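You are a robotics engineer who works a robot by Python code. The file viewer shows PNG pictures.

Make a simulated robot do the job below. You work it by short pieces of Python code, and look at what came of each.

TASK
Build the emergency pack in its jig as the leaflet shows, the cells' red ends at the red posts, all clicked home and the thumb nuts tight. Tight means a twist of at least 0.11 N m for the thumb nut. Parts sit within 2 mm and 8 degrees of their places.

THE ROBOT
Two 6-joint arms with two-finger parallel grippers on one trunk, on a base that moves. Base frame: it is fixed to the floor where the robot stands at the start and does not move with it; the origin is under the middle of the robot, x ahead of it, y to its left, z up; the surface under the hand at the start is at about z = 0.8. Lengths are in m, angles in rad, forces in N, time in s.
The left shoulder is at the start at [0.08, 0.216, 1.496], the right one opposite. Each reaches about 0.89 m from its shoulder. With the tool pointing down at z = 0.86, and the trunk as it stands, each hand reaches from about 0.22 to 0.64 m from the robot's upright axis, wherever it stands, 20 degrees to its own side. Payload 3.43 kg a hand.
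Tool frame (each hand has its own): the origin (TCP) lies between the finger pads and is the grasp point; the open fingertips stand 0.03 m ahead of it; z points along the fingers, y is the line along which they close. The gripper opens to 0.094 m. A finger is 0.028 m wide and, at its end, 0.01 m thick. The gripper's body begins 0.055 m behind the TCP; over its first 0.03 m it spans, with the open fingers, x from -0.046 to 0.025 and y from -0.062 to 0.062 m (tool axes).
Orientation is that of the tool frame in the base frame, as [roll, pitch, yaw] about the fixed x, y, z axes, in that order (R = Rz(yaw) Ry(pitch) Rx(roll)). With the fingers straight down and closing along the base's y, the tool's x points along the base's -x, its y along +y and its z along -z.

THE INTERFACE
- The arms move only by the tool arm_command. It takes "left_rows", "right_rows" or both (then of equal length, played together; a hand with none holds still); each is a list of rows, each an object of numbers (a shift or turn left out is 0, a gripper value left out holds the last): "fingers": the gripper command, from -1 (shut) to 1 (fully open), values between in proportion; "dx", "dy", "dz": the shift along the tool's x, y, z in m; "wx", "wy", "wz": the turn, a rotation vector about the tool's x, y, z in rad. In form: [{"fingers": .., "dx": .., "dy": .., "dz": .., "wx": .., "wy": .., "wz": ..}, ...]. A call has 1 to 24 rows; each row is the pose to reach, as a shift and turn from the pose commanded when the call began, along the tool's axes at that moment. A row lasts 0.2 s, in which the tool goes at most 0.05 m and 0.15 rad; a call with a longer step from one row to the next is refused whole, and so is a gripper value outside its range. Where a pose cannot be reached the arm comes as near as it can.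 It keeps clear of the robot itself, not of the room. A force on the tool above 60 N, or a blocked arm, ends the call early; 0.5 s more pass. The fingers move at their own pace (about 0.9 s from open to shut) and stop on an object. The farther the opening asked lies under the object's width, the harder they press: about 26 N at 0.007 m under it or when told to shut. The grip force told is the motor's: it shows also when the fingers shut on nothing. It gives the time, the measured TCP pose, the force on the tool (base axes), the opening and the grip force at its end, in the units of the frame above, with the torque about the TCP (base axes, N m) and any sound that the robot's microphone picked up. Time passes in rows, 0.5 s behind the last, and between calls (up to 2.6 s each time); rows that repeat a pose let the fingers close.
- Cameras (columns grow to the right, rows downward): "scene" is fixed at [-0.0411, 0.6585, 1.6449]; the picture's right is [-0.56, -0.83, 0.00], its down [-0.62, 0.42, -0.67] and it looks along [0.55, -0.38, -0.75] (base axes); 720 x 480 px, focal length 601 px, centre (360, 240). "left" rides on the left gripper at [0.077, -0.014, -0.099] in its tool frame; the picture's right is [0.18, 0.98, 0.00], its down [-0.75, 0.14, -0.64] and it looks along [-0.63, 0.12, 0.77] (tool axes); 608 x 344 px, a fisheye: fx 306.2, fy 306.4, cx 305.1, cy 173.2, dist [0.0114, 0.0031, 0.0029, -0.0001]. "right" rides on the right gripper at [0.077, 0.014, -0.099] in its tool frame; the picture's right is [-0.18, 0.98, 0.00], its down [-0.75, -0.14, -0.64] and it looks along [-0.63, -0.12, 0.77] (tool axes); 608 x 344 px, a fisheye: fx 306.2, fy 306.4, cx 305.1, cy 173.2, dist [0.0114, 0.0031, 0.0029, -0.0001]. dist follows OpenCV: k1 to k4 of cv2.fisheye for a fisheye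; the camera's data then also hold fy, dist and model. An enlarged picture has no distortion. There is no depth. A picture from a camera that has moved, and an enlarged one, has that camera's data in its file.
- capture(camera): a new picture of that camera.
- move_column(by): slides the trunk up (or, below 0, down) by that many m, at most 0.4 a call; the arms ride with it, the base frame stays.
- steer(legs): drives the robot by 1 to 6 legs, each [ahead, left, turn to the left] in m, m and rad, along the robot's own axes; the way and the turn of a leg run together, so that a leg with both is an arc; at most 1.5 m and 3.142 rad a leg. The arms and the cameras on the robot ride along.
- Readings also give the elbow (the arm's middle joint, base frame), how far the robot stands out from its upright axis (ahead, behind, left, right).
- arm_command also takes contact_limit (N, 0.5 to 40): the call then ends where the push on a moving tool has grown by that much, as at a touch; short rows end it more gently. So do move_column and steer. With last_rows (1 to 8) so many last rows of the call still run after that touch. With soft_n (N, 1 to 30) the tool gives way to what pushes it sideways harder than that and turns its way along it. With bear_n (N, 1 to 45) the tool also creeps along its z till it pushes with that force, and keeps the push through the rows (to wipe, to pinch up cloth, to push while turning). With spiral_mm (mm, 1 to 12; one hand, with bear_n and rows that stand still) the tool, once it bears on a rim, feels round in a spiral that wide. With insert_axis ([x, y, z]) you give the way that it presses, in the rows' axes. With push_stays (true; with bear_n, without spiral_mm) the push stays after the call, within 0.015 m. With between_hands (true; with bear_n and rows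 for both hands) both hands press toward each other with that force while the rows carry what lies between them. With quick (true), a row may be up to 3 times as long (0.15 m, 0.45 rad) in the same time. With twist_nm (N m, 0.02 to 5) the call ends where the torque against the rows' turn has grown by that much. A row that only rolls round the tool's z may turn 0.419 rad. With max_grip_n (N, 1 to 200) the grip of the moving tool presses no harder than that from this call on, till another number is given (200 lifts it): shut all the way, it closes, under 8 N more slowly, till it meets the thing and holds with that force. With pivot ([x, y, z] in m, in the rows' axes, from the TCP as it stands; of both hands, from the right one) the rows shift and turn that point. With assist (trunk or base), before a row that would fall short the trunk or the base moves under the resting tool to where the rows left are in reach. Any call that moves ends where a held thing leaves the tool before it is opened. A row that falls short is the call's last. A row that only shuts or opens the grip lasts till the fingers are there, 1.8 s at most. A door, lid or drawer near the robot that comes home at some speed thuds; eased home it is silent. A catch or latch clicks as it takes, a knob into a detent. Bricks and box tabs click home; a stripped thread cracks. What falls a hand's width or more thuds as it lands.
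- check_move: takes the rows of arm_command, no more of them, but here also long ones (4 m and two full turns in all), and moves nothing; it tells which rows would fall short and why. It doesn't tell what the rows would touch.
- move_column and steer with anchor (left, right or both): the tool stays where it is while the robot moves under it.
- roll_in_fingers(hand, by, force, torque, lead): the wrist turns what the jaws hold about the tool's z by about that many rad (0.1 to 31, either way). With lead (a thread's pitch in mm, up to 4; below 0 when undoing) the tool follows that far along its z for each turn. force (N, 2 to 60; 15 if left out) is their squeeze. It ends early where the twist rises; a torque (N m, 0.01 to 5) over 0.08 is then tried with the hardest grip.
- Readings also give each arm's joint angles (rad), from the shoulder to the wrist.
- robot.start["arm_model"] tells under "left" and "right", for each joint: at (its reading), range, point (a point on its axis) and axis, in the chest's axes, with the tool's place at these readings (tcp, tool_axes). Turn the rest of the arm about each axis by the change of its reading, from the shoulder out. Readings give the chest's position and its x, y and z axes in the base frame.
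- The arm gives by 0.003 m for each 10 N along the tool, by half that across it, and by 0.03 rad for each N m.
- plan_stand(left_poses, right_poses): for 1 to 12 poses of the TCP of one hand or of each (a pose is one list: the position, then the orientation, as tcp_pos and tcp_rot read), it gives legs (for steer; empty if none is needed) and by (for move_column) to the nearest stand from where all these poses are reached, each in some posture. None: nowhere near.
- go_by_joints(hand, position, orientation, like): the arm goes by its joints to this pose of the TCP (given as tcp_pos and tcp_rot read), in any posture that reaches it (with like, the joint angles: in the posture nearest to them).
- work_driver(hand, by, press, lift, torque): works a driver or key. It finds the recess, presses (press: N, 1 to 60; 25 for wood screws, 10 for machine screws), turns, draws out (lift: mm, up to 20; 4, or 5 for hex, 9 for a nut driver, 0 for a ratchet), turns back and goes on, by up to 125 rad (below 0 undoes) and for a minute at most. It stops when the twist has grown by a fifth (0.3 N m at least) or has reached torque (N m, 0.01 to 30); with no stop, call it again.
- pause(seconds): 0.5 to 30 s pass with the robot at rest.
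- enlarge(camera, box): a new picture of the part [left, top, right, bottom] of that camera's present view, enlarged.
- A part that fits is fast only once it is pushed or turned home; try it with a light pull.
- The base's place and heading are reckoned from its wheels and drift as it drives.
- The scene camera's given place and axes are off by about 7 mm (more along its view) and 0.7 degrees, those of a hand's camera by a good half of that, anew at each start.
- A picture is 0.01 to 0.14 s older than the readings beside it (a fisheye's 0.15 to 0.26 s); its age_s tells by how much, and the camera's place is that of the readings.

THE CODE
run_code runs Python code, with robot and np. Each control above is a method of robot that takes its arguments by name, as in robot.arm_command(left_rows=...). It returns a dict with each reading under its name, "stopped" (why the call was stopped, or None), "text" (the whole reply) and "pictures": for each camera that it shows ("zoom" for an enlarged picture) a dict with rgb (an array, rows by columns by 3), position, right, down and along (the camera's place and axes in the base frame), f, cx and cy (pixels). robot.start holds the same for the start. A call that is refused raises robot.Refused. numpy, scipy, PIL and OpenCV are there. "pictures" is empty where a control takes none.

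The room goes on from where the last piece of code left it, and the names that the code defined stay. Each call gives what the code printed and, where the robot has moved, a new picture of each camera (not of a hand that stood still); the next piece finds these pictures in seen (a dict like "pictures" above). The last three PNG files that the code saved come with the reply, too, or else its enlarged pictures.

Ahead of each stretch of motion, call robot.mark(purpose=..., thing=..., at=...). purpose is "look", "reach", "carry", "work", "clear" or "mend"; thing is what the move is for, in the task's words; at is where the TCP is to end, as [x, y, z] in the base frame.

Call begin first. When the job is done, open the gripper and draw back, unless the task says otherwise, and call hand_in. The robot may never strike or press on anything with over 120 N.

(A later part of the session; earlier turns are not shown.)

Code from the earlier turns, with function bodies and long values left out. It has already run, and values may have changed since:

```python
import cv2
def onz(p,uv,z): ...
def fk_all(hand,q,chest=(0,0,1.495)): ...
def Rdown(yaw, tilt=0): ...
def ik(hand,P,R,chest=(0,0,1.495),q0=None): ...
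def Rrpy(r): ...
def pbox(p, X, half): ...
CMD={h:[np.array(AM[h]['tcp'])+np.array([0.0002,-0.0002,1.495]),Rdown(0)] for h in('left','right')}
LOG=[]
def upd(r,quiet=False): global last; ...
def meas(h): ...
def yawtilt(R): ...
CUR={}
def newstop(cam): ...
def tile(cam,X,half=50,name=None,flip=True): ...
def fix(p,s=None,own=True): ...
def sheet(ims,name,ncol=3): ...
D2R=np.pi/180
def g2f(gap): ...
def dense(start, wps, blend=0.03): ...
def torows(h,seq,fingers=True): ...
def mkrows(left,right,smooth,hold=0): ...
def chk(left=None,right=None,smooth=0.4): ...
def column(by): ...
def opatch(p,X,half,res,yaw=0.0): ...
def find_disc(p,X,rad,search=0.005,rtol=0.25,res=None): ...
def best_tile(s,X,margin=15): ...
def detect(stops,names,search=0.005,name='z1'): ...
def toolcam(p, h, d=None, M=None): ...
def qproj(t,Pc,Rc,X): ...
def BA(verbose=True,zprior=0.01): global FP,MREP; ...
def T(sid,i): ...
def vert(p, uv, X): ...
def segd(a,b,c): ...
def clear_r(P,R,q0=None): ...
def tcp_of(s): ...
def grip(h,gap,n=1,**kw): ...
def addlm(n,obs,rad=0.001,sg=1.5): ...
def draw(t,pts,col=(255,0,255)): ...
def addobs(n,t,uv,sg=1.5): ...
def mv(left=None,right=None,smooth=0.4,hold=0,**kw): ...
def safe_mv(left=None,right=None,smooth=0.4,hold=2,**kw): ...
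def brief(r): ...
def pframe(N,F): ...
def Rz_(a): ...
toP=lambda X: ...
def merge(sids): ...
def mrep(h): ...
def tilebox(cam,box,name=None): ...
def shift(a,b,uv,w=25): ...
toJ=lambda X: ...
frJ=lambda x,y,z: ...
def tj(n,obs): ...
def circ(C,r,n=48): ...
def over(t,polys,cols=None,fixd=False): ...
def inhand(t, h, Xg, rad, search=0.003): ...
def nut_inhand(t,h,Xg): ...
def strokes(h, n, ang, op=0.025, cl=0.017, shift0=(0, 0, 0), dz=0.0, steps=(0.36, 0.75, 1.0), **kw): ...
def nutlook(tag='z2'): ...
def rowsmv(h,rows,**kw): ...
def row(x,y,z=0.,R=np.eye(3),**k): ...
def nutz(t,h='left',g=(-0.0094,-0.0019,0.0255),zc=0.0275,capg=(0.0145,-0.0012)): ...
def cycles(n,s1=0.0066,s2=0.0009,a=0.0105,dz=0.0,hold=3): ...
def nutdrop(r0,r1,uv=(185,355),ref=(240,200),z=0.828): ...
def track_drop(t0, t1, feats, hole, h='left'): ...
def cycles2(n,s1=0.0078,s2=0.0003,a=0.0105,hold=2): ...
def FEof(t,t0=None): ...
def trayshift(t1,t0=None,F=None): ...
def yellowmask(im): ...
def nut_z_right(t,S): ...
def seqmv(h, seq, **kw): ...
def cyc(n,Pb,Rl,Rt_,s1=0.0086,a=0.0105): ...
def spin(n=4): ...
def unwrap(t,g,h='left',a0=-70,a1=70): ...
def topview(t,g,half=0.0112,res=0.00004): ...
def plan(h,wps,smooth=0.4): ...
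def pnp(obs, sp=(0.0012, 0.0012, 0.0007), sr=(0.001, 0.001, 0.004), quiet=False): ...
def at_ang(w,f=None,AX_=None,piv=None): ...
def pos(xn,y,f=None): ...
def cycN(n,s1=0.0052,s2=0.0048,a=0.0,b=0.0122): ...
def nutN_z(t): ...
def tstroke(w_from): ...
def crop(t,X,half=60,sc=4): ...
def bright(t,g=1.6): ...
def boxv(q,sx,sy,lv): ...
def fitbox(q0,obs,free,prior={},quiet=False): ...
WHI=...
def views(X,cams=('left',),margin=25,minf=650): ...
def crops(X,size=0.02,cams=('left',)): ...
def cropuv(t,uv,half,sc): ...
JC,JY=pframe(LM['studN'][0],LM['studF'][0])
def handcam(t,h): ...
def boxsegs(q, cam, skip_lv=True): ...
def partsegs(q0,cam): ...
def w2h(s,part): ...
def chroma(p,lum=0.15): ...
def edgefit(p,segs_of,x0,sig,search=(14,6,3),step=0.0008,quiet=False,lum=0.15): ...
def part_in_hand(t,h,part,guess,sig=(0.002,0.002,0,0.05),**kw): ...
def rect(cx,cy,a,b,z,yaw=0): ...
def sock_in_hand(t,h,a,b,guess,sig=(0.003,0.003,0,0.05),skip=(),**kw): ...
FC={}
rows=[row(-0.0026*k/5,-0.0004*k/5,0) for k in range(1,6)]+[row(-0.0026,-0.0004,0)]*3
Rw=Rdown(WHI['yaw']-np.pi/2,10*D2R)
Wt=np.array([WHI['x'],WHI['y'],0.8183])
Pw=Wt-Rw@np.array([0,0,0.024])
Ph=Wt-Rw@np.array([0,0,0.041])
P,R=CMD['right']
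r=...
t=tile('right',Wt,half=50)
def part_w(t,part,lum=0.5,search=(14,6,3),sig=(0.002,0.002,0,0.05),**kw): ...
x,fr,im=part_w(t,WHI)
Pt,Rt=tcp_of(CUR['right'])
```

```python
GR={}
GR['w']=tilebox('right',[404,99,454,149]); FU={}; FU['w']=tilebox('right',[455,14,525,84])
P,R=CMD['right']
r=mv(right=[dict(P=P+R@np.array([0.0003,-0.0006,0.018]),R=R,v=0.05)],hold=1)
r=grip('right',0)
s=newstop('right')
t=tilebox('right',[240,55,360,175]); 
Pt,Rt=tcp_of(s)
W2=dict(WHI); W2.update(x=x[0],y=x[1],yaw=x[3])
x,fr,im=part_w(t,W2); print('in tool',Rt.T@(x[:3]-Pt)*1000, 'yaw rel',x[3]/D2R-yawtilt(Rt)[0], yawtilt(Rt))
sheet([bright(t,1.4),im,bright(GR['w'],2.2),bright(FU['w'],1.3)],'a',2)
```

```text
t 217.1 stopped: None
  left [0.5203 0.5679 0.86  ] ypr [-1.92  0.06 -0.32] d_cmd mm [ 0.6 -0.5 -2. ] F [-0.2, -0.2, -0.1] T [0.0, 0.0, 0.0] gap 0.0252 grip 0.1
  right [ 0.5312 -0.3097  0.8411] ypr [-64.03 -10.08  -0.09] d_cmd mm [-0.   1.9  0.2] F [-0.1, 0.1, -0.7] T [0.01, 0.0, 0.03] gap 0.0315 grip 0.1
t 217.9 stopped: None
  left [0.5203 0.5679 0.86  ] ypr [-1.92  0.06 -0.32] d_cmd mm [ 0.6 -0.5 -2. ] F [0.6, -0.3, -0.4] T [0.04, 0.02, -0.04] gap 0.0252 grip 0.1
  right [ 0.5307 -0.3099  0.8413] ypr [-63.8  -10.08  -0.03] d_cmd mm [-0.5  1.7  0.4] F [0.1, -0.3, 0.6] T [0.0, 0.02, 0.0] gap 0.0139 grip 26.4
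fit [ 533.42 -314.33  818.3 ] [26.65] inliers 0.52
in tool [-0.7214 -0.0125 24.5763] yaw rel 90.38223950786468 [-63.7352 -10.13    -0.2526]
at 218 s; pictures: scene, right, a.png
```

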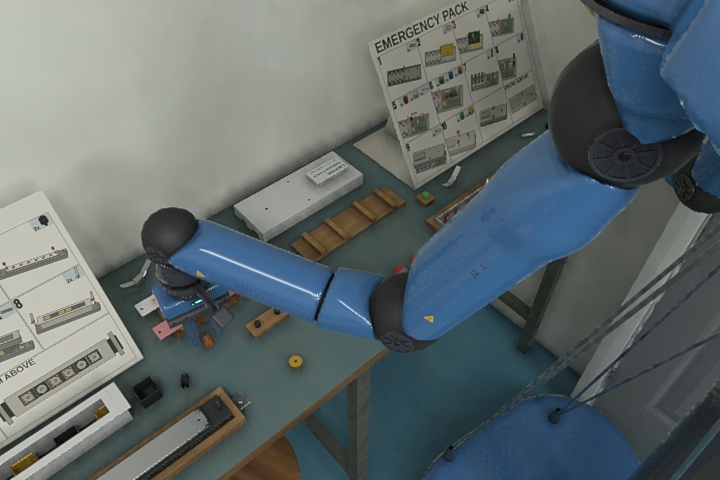

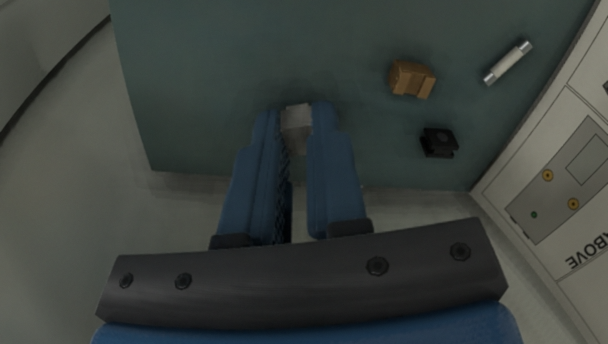

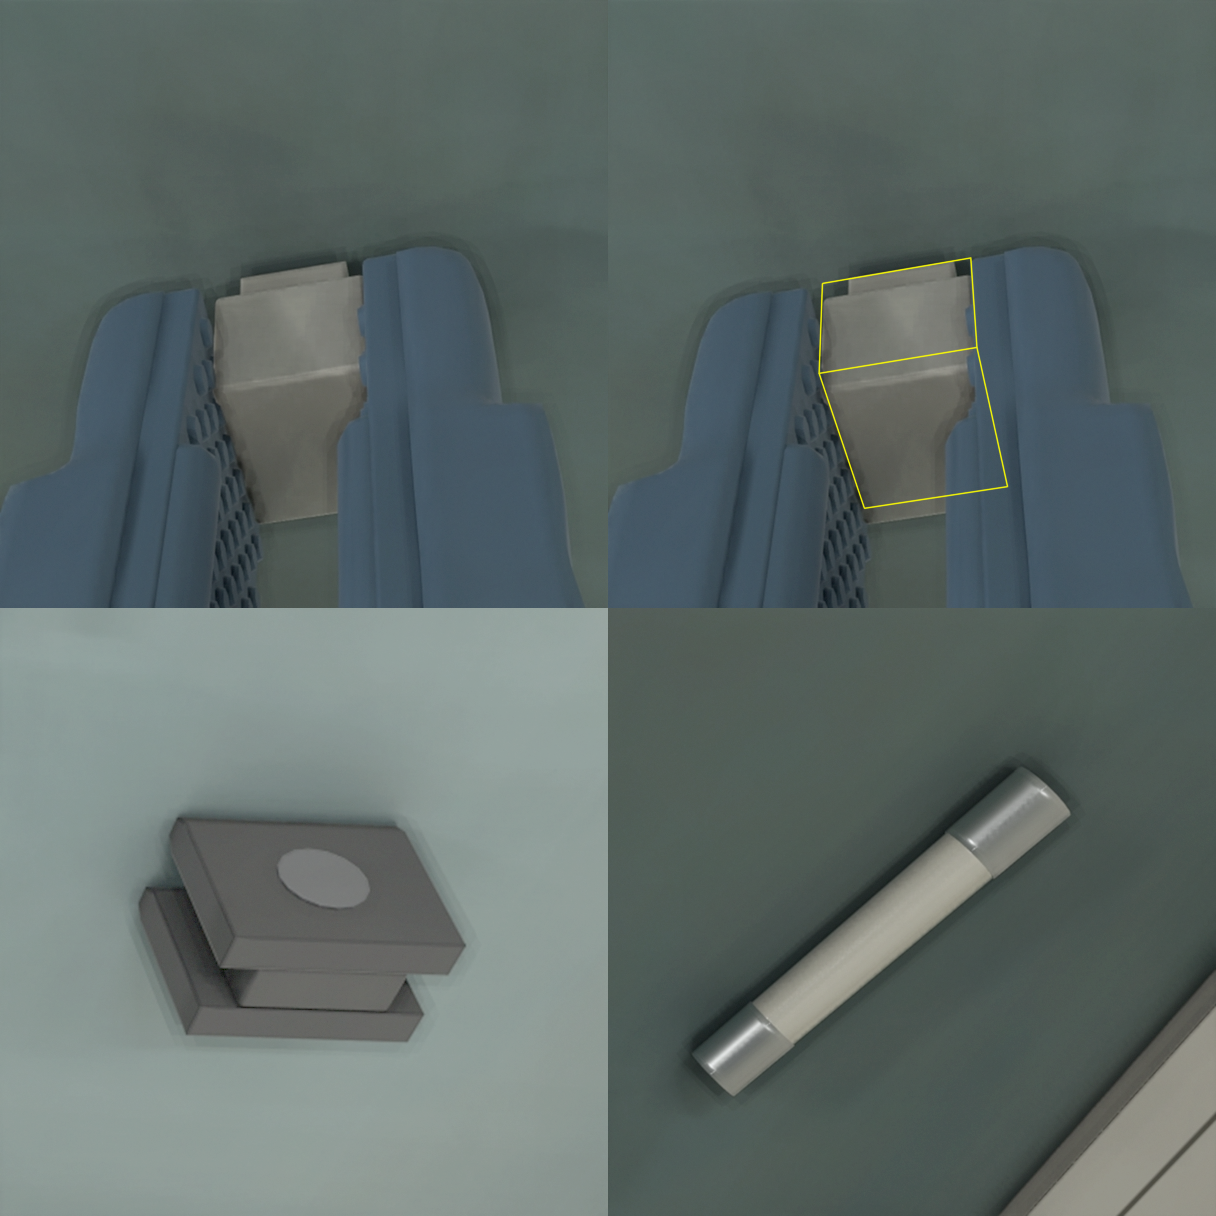

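```python
GR['w2']=tilebox('right',[414,118,464,168]); FU['w2']=tilebox('right',[473,28,543,98])
W3=dict(W2); W3.update(x=x[0]+0.0007,y=x[1]-0.0014,yaw=WHI['yaw'])
x,fr,im=part_w(t,W3,search=(6,4,3)); WIN=Rt.T@(x[:3]-Pt); print('in tool',WIN*1000, 'yaw rel',x[3]/D2R-yawtilt(Rt)[0], yawtilt(Rt))
sheet([im,bright(GR['w2'],2.2)],'a',2)
```

```text
fit [ 534.31 -316.36  818.3 ] [29.07] inliers 0.54
in tool [-2.8981 -0.1104 24.9656] yaw rel 92.80251389277288 [-63.7352 -10.13    -0.2526]
at 218 s; pictures: a.png
```

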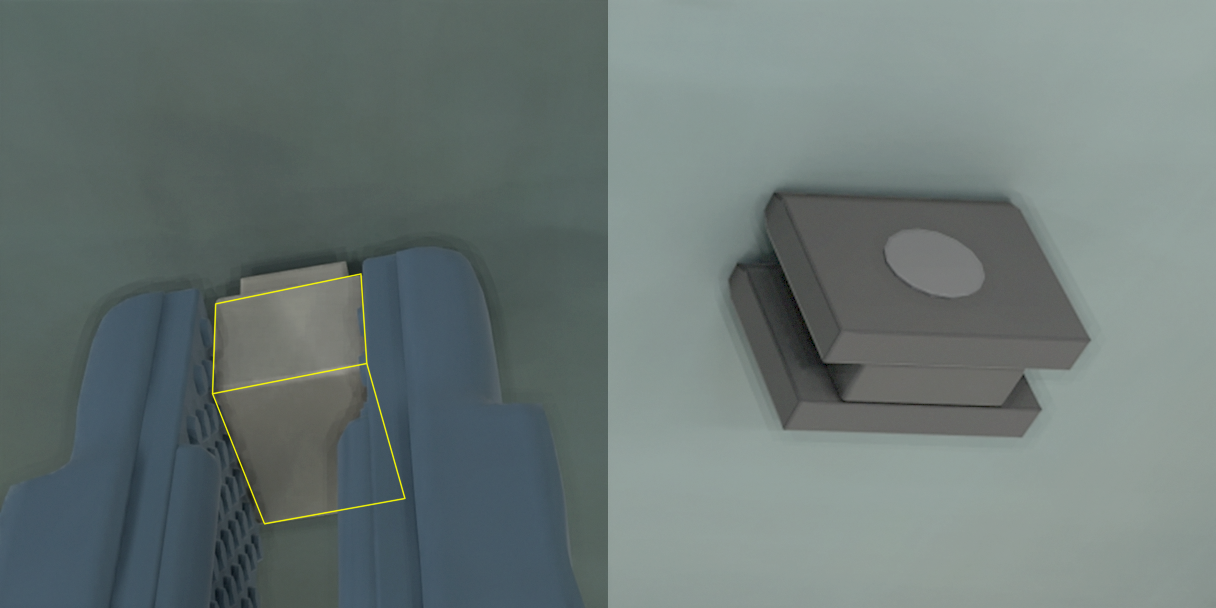

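```python
WIN=np.array([-0.0025,0,0.0245])
Rp=Rdown(JY-np.pi/2,10*D2R)
dn=Rp.T@np.array([0,0,-1.]); WPB=WIN+0.0188*dn; print(WPB)
Sw=frJ(1.3,-28.5,822.1)
Ph=Sw+[0,0,0.019]-Rp@WPB; print(Ph,clear_r(Ph,Rp))
P,R=CMD['right']
robot.mark(purpose='carry',thing='white relay',at=[float(Ph[0]),float(Ph[1]),float(Ph[2]-0.0243)])
r=safe_mv(right=[dict(P=P+[-0.001,0.004,0.03],R=R,v=0.1),dict(P=np.array([0.518,-0.22,0.886]),R=Rdown(-72*D2R,10*D2R),v=0.18),dict(P=Ph,R=Rp,v=0.15)])
t=tile('right',Sw,half=45); t2=tile('right',Sw,half=110)
polys=[rect(1.3,-28.5,7.65,9.75,822.1)]
sheet([bright(t,1.3),over(t,polys),bright(t2,1.3)],'a',2)
```

```text
[0.0008 0.     0.043 ]
[ 0.5073 -0.1173  0.8836] {'ikerr': np.float64(0.0), 'q': array([-0.19,  0.03,  0.  ,  1.89, -0.19, -1.93,  1.56]), 'fore': np.float64(0.167), 'elbow': np.float64(0.173), 'wrist_wall': np.float64(0.302), 'body_wall': np.float64(0.231), 'body_frame': np.float64(0.218)}
t 220.4 stopped: None
  left [0.5204 0.5679 0.86  ] ypr [-1.92  0.06 -0.32] d_cmd mm [ 0.7 -0.5 -2. ] F [0.4, 0.2, 1.1] T [0.01, -0.01, -0.01] gap 0.0252 grip 0.1
  right [ 0.5065 -0.1161  0.8841] ypr [-82.48  -9.97  -0.32] d_cmd mm [-0.8  1.2  0.5] F [-1.0, 0.0, -0.3] T [-0.03, -0.03, 0.04] gap 0.0139 grip 26.1
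at 220 s; pictures: scene, right, a.png
```

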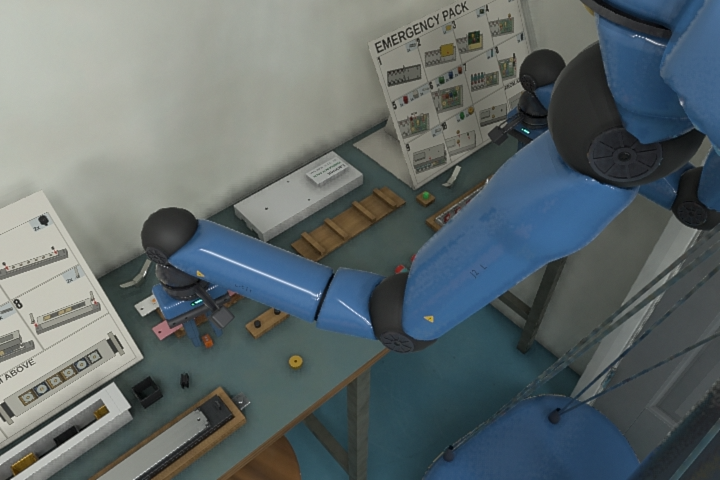

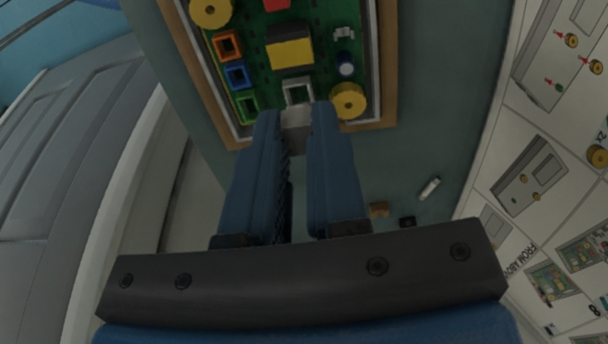

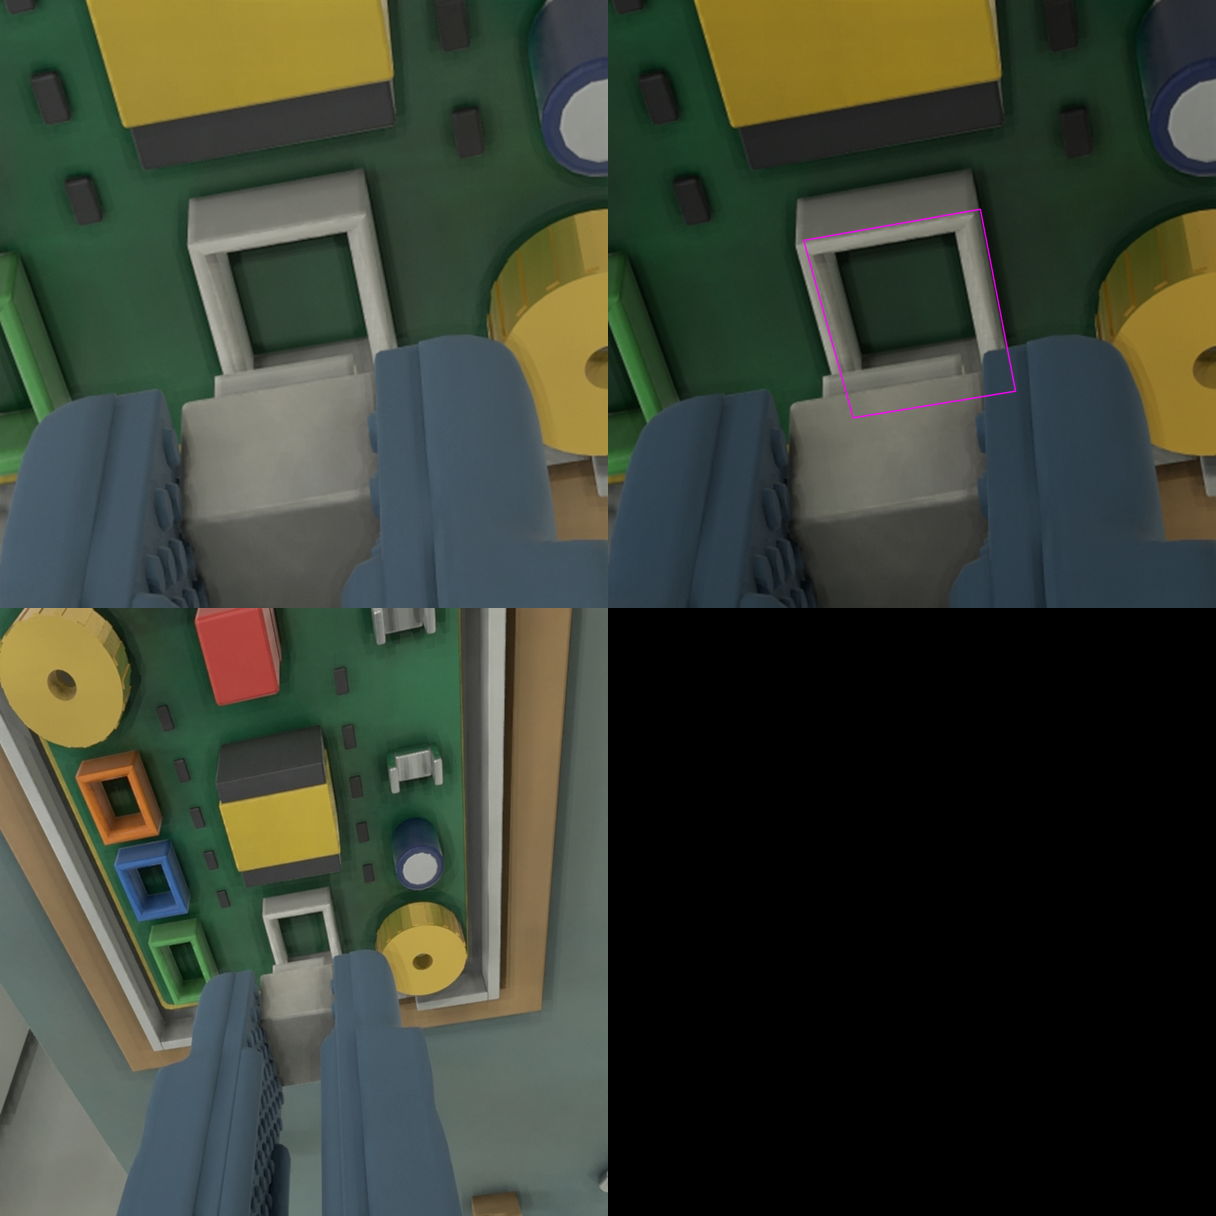

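```python
s=CUR['right']; Pt,Rt=tcp_of(s); p=fix(t)
zpb=(Pt+Rt@WPB)[2]; print('plug bottom z',zpb)
A=np.array([toJ(onz(p,uv,zpb)) for uv in [(216,377),(353,355)]]); print('plug',A,A.mean(0)-[0,7.6,0])
B=np.array([toJ(onz(p,uv,0.8221)) for uv in [(189,247),(366,214)]]); print('sock',B,B.mean(0)-[0,9.75,0])
B2=np.array([toJ(onz(p,uv,0.8153)) for uv in [(190,200),(363,169)]]); print('sock foot',B2,B2.mean(0)-[0,9.75,0])
B3=np.array([toJ(onz(p,uv,0.8211)) for uv in [(210,255),(348,232)]]); print('hole',B3)
print('model plug',toJ(Pt+Rt@WPB))
SK={}
SK['w_ob']=tile('right',frJ(-29.2,0,822),half=32); SK['w_g']=tile('right',frJ(-29.2,-31.7,822),half=25)
FC['w']=tile('right',frJ(29.5,5,821),half=20)
SL={}; SL['w_f']=tile('right',frJ(35,-60,815),half=25); SL['w_n']=tile('right',frJ(-38,-60,815),half=25)
sheet([bright(i,1.4) for i in [SK['w_ob'],SK['w_g'],FC['w'],SL['w_f']]],'a',2)
```

```text
plug bottom z 0.8399273768378891
plug [[ -4.53 -19.78 839.93]
 [  6.54 -19.86 839.93]] [  1.005 -27.42  839.93 ]
sock [[ -7.03 -19.33 822.1 ]
 [  8.38 -19.15 822.1 ]] [  0.675 -28.99  822.1  ]
sock foot [[ -7.05 -19.14 815.3 ]
 [  8.37 -19.14 815.3 ]] [  0.66 -28.89 815.3 ]
hole [[ -5.63 -21.12 821.1 ]
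 [  6.49 -21.24 821.1 ]]
model plug [  1.18 -27.32 839.93]
at 220 s; pictures: a.png
```

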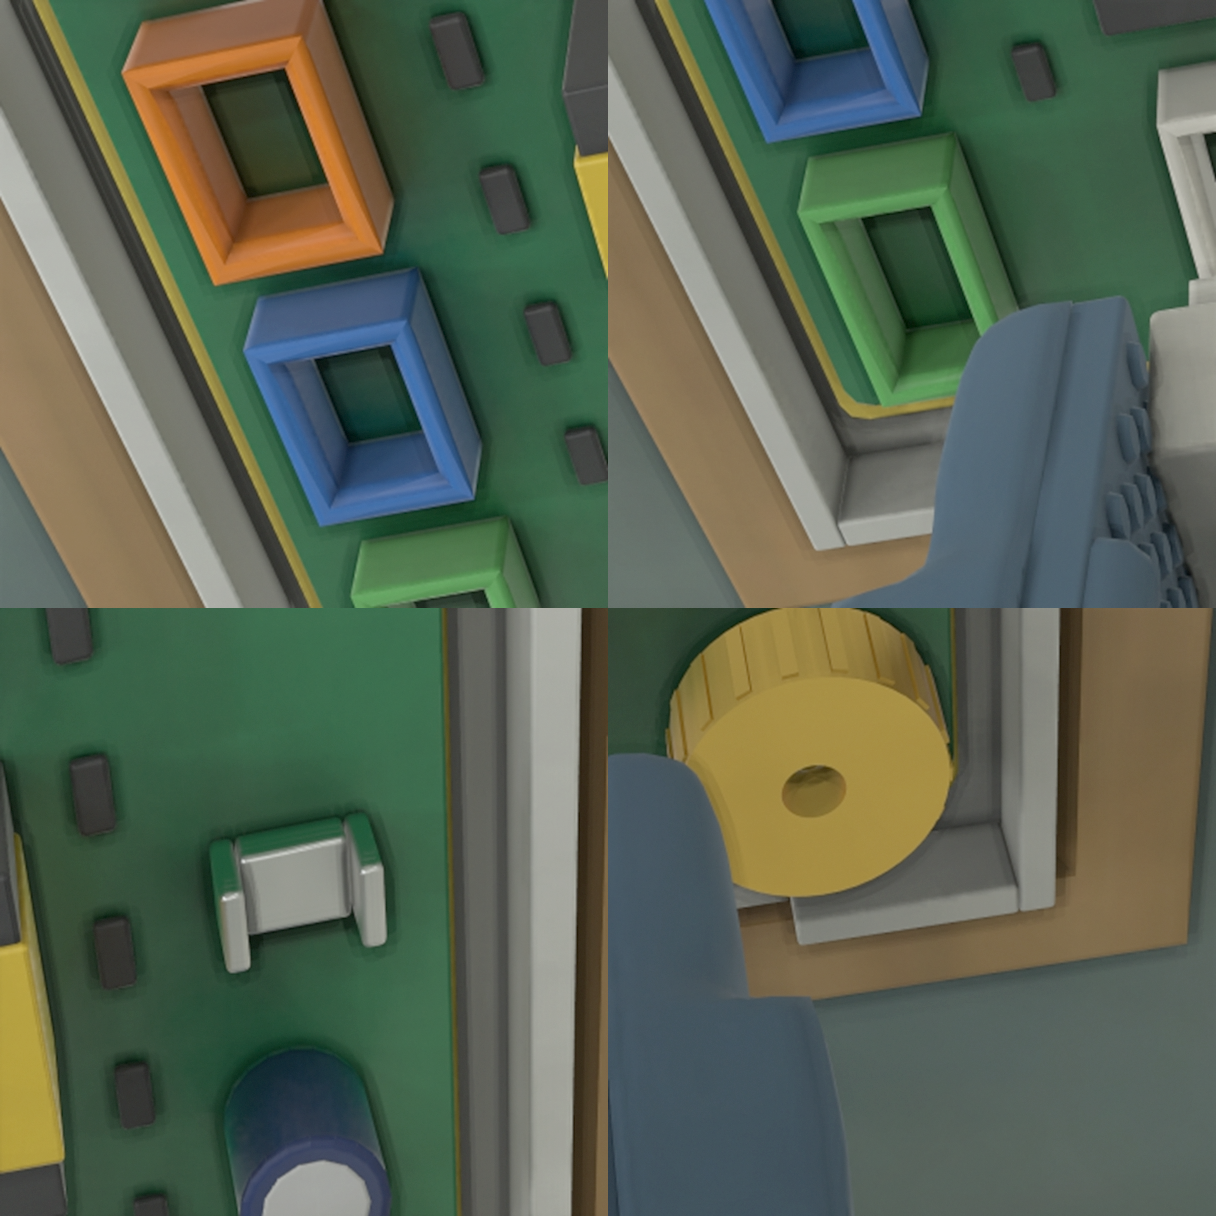

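```python
P,R=CMD['right']
JV=lambda x,y,z=0.: Rz_(JY)@np.array([x,y,z])/1000
r=safe_mv(right=[dict(P=P+JV(-0.6,-0.9,-15.5),R=R,v=0.04)])
t=tilebox('right',[253,60,343,150]); s=CUR['right']; Pt,Rt=tcp_of(s)
print(toJ(Pt+Rt@WPB), r['right_joint angles'])
sheet([bright(t,1.4),over(t,[rect(0.6,-28.95,7.65,9.75,822.1)])],'a',2)
```

```text
t 221.7 stopped: None
  left [0.5203 0.5679 0.86  ] ypr [-1.92  0.06 -0.32] d_cmd mm [ 0.6 -0.5 -2. ] F [-0.3, 1.1, -0.9] T [0.02, 0.02, 0.03] gap 0.0252 grip 0.0
  right [ 0.5058 -0.1158  0.8685] ypr [-82.37 -10.03  -0.32] d_cmd mm [-1.   2.5  0.4] F [-1.0, 0.1, 0.3] T [0.01, 0.0, -0.01] gap 0.0139 grip 25.4
[  0.75 -26.05 824.82] [-0.19, 0.023, 0.0, 1.855, -0.183, -1.89, 1.576]
at 222 s; pictures: scene, right, a.png
```

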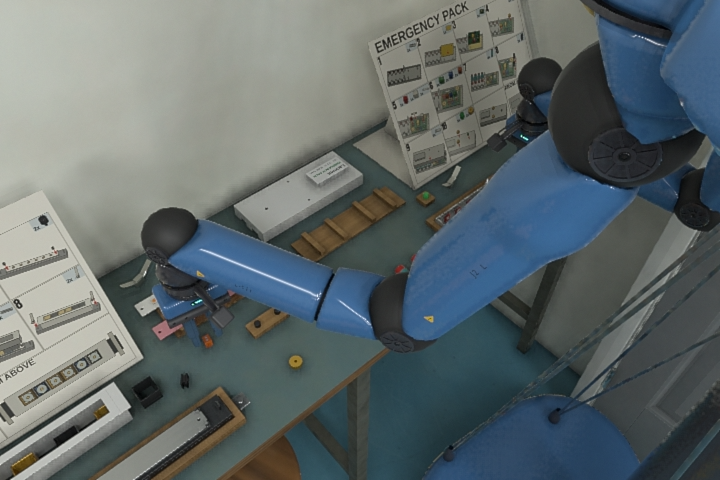

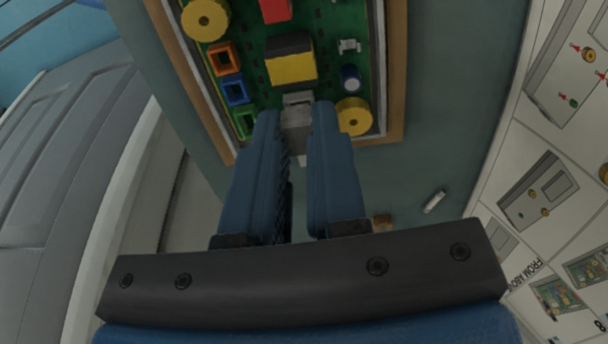

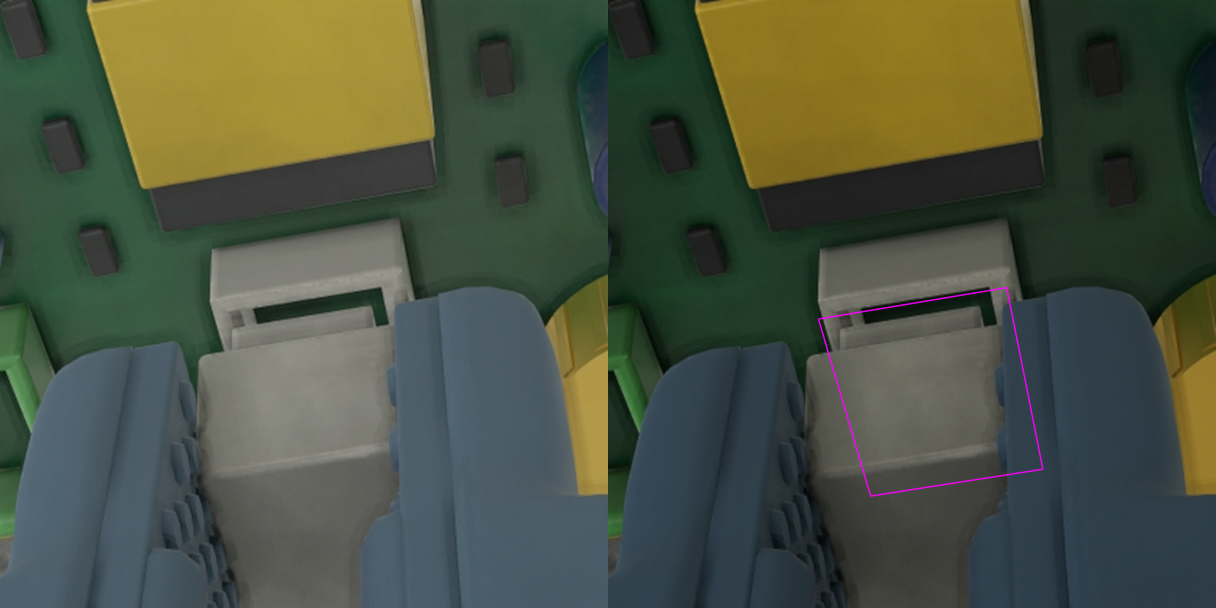

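```python
p=fix(t); zpb=(Pt+Rt@WPB)[2]
A=np.array([toJ(onz(p,uv,zpb)) for uv in [(232,331),(372,307)]]); print('plug',A,A.mean(0)-[0,7.6,0])
B=np.array([toJ(onz(p,uv,0.8221)) for uv in [(211,298),(403,263)]]); print('sock',B,B.mean(0)-[0,9.75,0])
B2=np.array([toJ(onz(p,uv,0.8153)) for uv in [(212,251),(399,218)]]); print('sock foot',B2,B2.mean(0)-[0,9.75,0])
for l in LOG[-2:]:
    o=fk_all('right',np.array(l['right_joint angles']),np.array(l['chest position'])); print(toJ(o[0]),toJ(l['right_tcp_pos']))
print(toJ(CMD['right'][0]))
```

```text
plug [[ -5.09 -18.7  824.82]
 [  6.15 -18.63 824.82]] [  0.53  -26.265 824.82 ]
sock [[ -6.5  -17.26 822.1 ]
 [  8.99 -17.02 822.1 ]] [  1.245 -26.89  822.1  ]
sock foot [[ -6.64 -17.66 815.3 ]
 [  8.88 -17.58 815.3 ]] [  1.12 -27.37 815.3 ]
[  0.55 -21.28 883.83] [  0.68 -20.45 884.1 ]
[  0.27 -21.   869.27] [  0.03 -20.07 868.5 ]
[  0.7  -22.68 868.09]
at 222 s; pictures: none, as the robot has not moved
```

```python
R=CMD['right'][1]; dn=R.T@np.array([0,0,-1.])
robot.mark(purpose='work',thing='white relay',at=[0.5065,-0.1175,0.8595])
rows=[row(*JV(0.5,0,0),R=R.T)]*5
r=rowsmv('right',rows,bear_n=6,insert_axis=[float(v) for v in dn])
CMD['right']=[np.array(r['right_tcp_pos']),CMD['right'][1]]
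print(r['right_joint angles'])
newstop('right'); t=tilebox('right',[253,60,343,150]); sheet([bright(t,1.4)],'a',2)
```

```text
t 222.9 stopped: None
  left [0.5198 0.5682 0.86  ] ypr [-1.92 -0.06 -0.32] d_cmd mm [ 0.1 -0.2 -2. ] F [0.3, 0.7, -1.3] T [0.02, 0.01, 0.01] gap 0.0252 grip 0.1
  right [ 0.5072 -0.116   0.8628] ypr [-82.54  -9.97  -0.09] d_cmd mm [-0.1  2.2 -5.3] F [-0.2, -0.2, 5.4] T [0.05, 0.04, 0.04] gap 0.0139 grip 26.4
   mean force, tool axes [-0.55 -0.01 -3.52]
[-0.188, 0.023, 0.0, 1.841, -0.182, -1.873, 1.578]
at 223 s; pictures: scene, right, a.png
```

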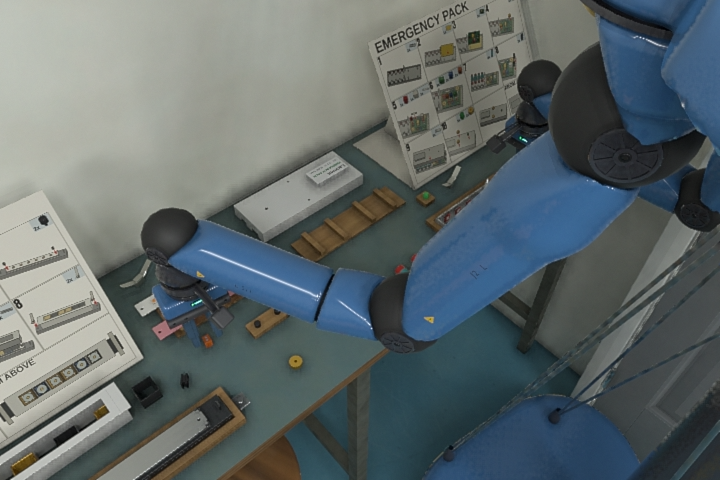

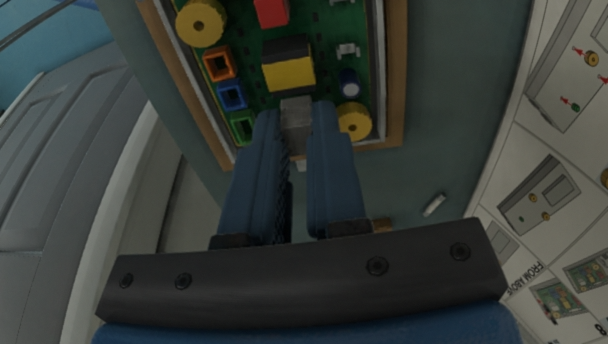

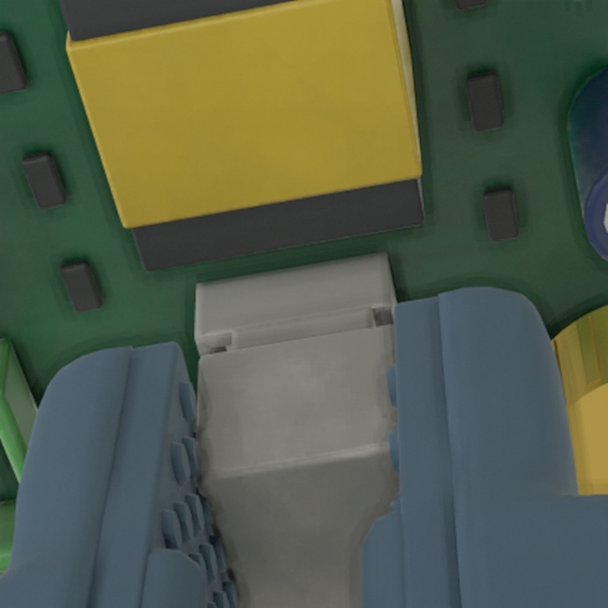

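```python
rows=[row(0,0,0)]*5
r=rowsmv('right',rows,bear_n=13,insert_axis=[float(v) for v in dn])
CMD['right']=[np.array(r['right_tcp_pos']),CMD['right'][1]]
print(r['right_joint angles'])
newstop('right'); t=tilebox('right',[253,60,343,150]); sheet([bright(t,1.4)],'a',2)
```

```text
t 224.1 stopped: None
  left [0.52   0.5676 0.8603] ypr [-1.92 -0.06 -0.32] d_cmd mm [ 0.3 -0.8 -1.7] F [-0.4, 0.5, 0.2] T [0.0, -0.02, -0.03] gap 0.0252 grip 0.1
  right [ 0.5074 -0.116   0.8626] ypr [-82.54  -9.97   0.03] d_cmd mm [ 0.2  0.  -0.2] F [-0.8, -0.8, 11.8] T [0.0, 0.02, 0.03] gap 0.0139 grip 26.2
   mean force, tool axes [ -1.89  -0.79 -11.08]
[-0.188, 0.023, 0.0, 1.84, -0.182, -1.869, 1.578]
at 224 s; pictures: scene, a.png
```

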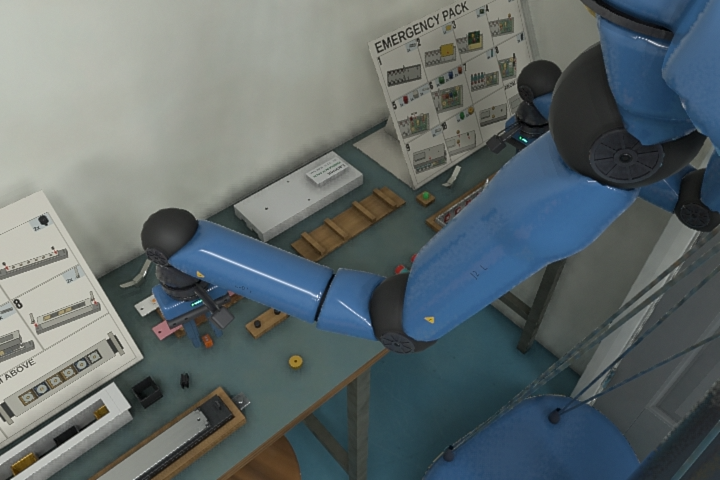

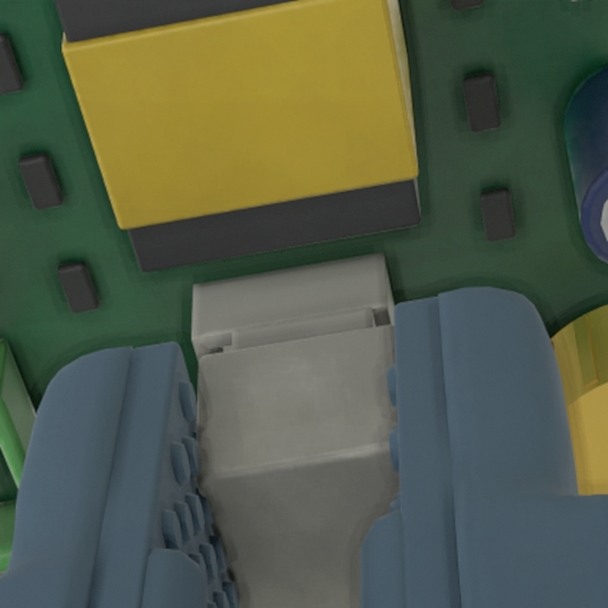

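```python
s=CUR['right']; Pt,Rt=tcp_of(s); p=fix(t); zpb=(Pt+Rt@WPB)[2]; print(Pt,zpb)
A=np.array([toJ(onz(p,uv,zpb)) for uv in [(232,331),(372,307)]]); print('plug',A,A.mean(0)-[0,7.6,0])
B2=np.array([toJ(onz(p,uv,0.8153)) for uv in [(193,286),(384,254)]]); print('sock foot',B2,B2.mean(0)-[0,9.75,0])
tt=tilebox('right',[275,92,320,118]); print(tt['rgb'].shape)
im=bright(tt,1.5).astype(float); im=np.clip((im-70)*2.2,0,255).astype(np.uint8)
sheet([cv2.resize(im,None,fx=2,fy=2,interpolation=cv2.INTER_CUBIC)],'a',1)
```

```text
[ 0.5083 -0.1148  0.8633] 0.8207929014181526
plug [[ -3.31 -18.67 820.79]
 [  7.93 -18.62 820.79]] [  2.31  -26.245 820.79 ]
sock foot [[ -6.38 -17.79 815.3 ]
 [  9.24 -17.87 815.3 ]] [  1.43 -27.58 815.3 ]
(608, 608, 3)
at 224 s; pictures: a.png
```

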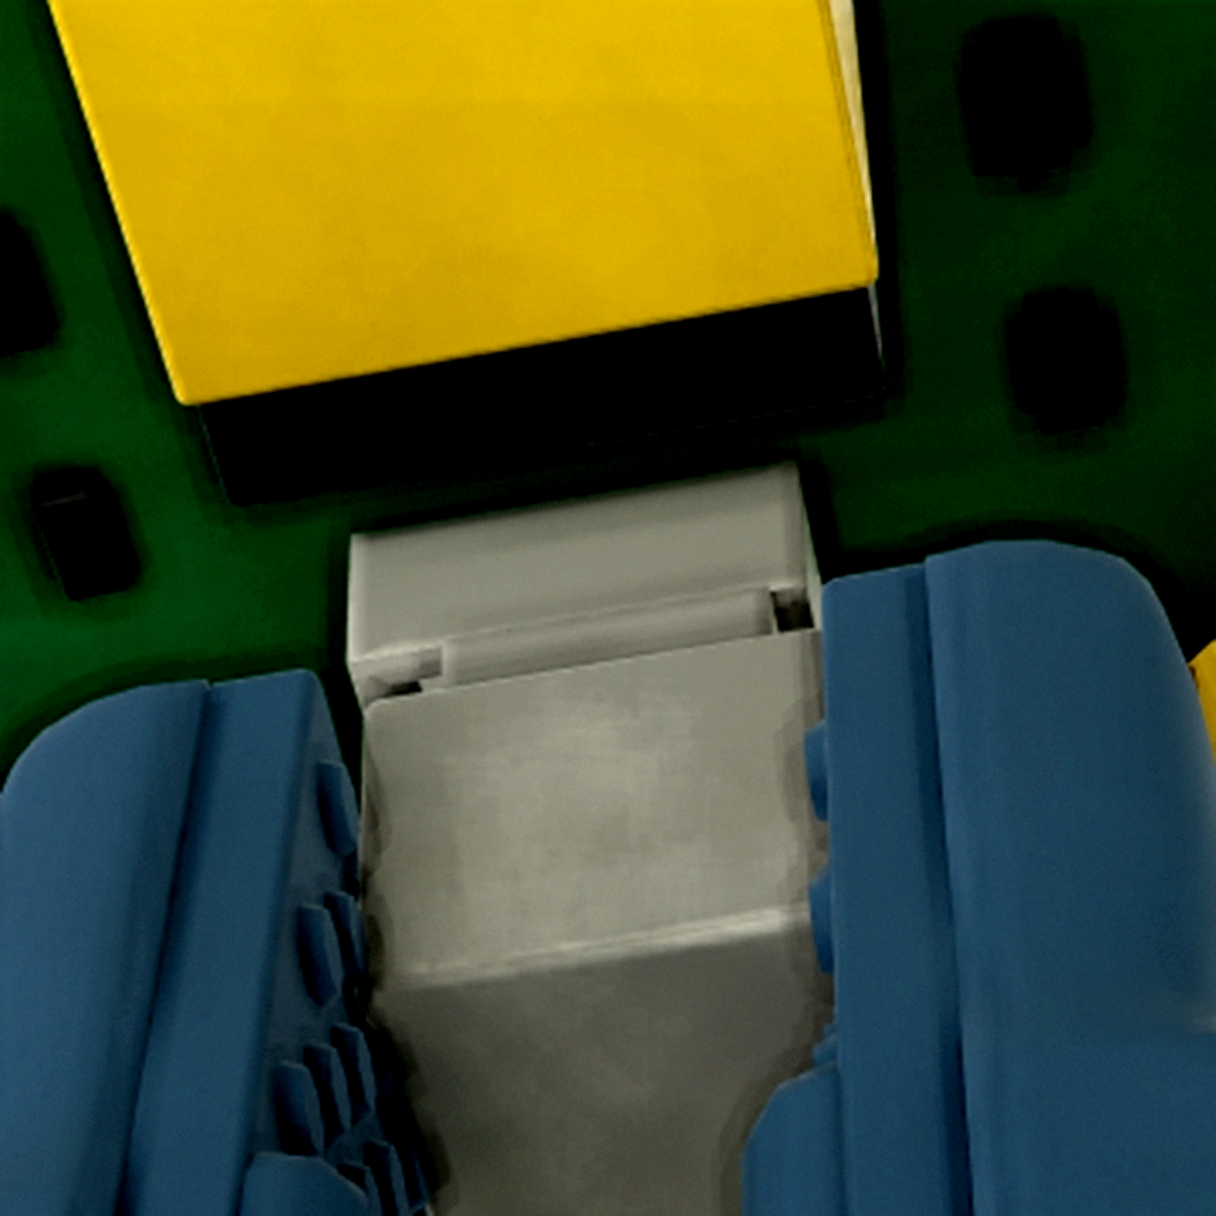

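```python
R=CMD['right'][1]
rows=[row(*JV(-0.9*k/4,-1.8*k/4,0),R=R.T) for k in (1,2,3,4,4,4,4,4)]
r=rowsmv('right',rows,bear_n=4,insert_axis=[float(v) for v in dn])
CMD['right']=[np.array(r['right_tcp_pos']),CMD['right'][1]]
print(r['right_joint angles'])
newstop('right'); t=tilebox('right',[253,60,343,150]); sheet([bright(t,1.4)],'a',2)
```

```text
t 225.9 stopped: None
  left [0.5186 0.5672 0.8597] ypr [-1.92  0.06 -0.32] d_cmd mm [-1.1 -1.2 -2.3] F [0.6, 0.6, 0.6] T [0.01, 0.02, 0.01] gap 0.0252 grip 0.1
  right [ 0.505  -0.119   0.8632] ypr [-82.48 -10.08  -0.15] d_cmd mm [-1.7 -1.1  0.6] F [1.2, -1.0, 4.7] T [-0.12, -0.02, -0.02] gap 0.0139 grip 25.6
   mean force, tool axes [-2.    0.6  -3.36]
[-0.187, 0.019, 0.0, 1.843, -0.185, -1.869, 1.574]
at 226 s; pictures: scene, a.png
```

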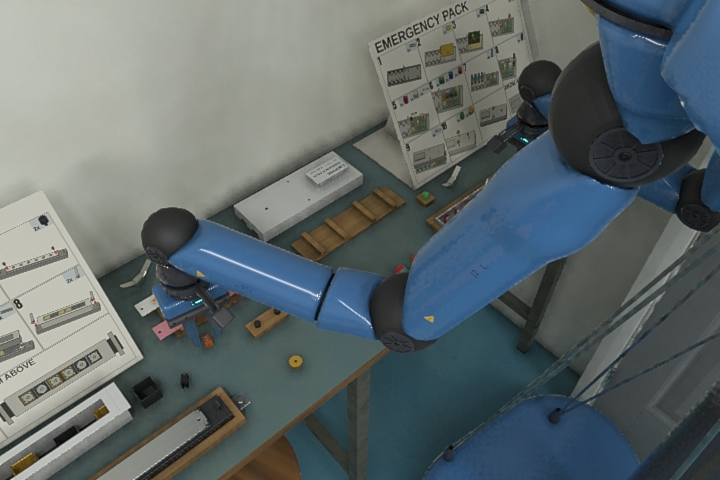

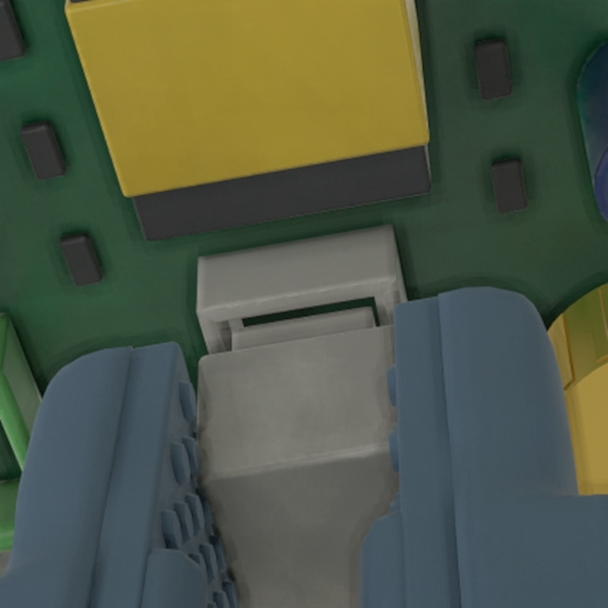

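```python
s=CUR['right']; Pt,Rt=tcp_of(s); p=fix(t); zpb=(Pt+Rt@WPB)[2]; print(Pt,zpb)
A=np.array([toJ(onz(p,uv,zpb)) for uv in [(232,331),(372,307)]]); print('plug',A,A.mean(0)-[0,7.6,0])
B2=np.array([toJ(onz(p,uv,0.8153)) for uv in [(199,258),(392,225)]]); print('sock foot',B2,B2.mean(0)-[0,9.75,0])
B3=np.array([toJ(onz(p,uv,zpb)) for uv in [(218,321),(375,296)]]); print('hole',B3)
for l in LOG[-5:]:
    print(l['t'],l.get('chest position'),l.get('robot x, y, heading'),l['left_joint angles'],l['left_tcp_pos'], l['chest axes'][0])
tt=tilebox('right',[275,88,320,114])
im=bright(tt,1.5).astype(float); im=np.clip((im-70)*2.2,0,255).astype(np.uint8)
sheet([cv2.resize(im,None,fx=2,fy=2,interpolation=cv2.INTER_CUBIC)],'a',1)
```

```text
[ 0.5081 -0.1176  0.8619] 0.8194363827588812
plug [[ -3.85 -21.69 819.44]
 [  7.39 -21.63 819.44]] [  1.77 -29.26 819.44]
sock foot [[ -5.54 -17.36 815.3 ]
 [  9.86 -17.39 815.3 ]] [  2.16  -27.125 815.3  ]
hole [[ -4.7  -20.51 819.44]
 [  7.79 -20.65 819.44]]
220.4 [0.0704, 0.0665, 1.3716] [0.0707, 0.0615, -0.0] [0.656, 0.323, 0.0, 1.445, 0.002, -1.772, -0.691] [0.5204, 0.5679, 0.86] [1.0, 0.0017, -0.0003]
221.7 [0.0703, 0.0666, 1.3716] [0.0707, 0.0615, -0.0] [0.656, 0.323, 0.0, 1.445, 0.002, -1.772, -0.691] [0.5203, 0.5679, 0.86] [1.0, 0.0018, -0.0002]
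222.9 [0.0691, 0.066, 1.3716] [0.0707, 0.0616, -0.0] [0.656, 0.323, 0.0, 1.443, 0.002, -1.77, -0.691] [0.5198, 0.5682, 0.86] [1.0, 0.0018, 0.0003]
224.1 [0.0678, 0.067, 1.3704] [0.0707, 0.0615, -0.0] [0.656, 0.323, 0.0, 1.445, 0.002, -1.77, -0.691] [0.52, 0.5676, 0.8603] [1.0, 0.0018, 0.0009]
225.9 [0.069, 0.0662, 1.3704] [0.0707, 0.0615, -0.0] [0.656, 0.323, 0.0, 1.445, 0.002, -1.772, -0.691] [0.5186, 0.5672, 0.8597] [1.0, 0.0017, 0.0]
at 226 s; pictures: a.png
```

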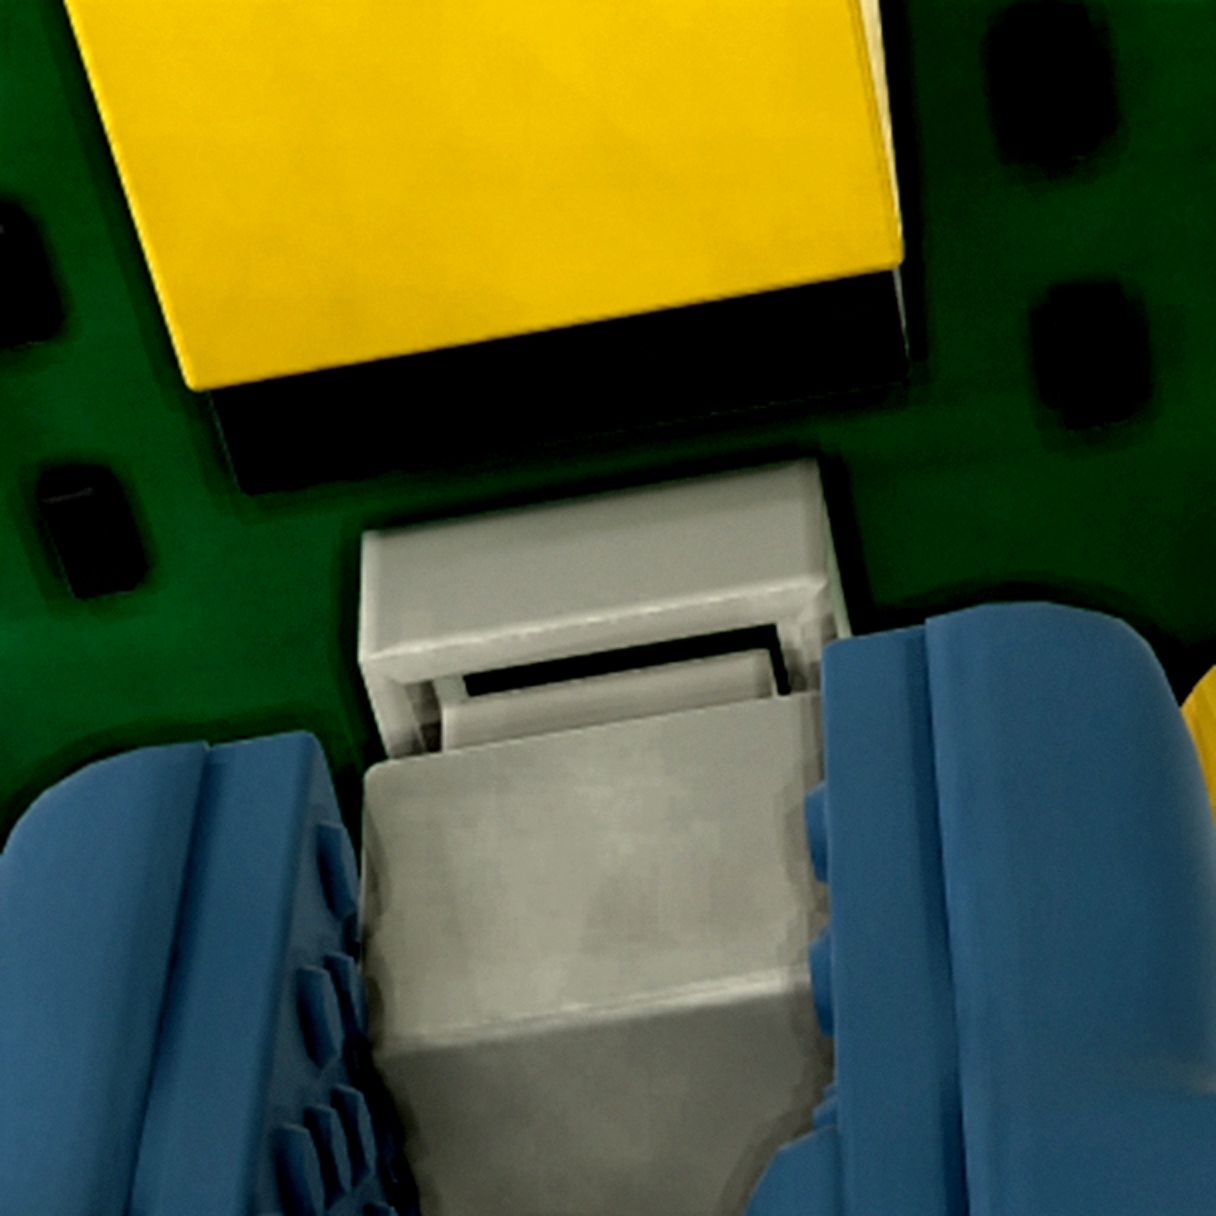

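```python
rows=[row(0,0,0)]*3
r=rowsmv('right',rows,bear_n=12,spiral_mm=2,insert_axis=[float(v) for v in dn])
CMD['right']=[np.array(r['right_tcp_pos']),CMD['right'][1]]
print(r['right_joint angles'])
newstop('right'); t=tilebox('right',[253,60,343,150]); sheet([bright(t,1.4)],'a',2)
```

```text
t 228.4 stopped: stopped in row 3 (right hand): it sank and bears again, or is held from two sides; the commanded pose is now the measured one
  left [0.5187 0.5674 0.8595] ypr [-1.92  0.06 -0.32] d_cmd mm [-1.  -1.  -2.5] F [-0.3, 0.0, 0.8] T [0.03, -0.03, 0.0] gap 0.0252 grip 0.1
  right [ 0.5069 -0.1194  0.8578] ypr [-82.43 -10.03  -0.44] d_cmd mm [0. 0. 0.] F [-0.9, -0.2, 0.8] T [-0.01, 0.01, -0.01] gap 0.0139 grip 25.8
   | the right tool went since the first touch: [0.0008, -0.0004, -0.0046]
   | heard: snap
   mean force, tool axes [-2.53  0.19 -6.48]
[-0.182, 0.019, 0.0, 1.827, -0.182, -1.859, 1.573]
at 228 s; pictures: scene, right, a.png
```

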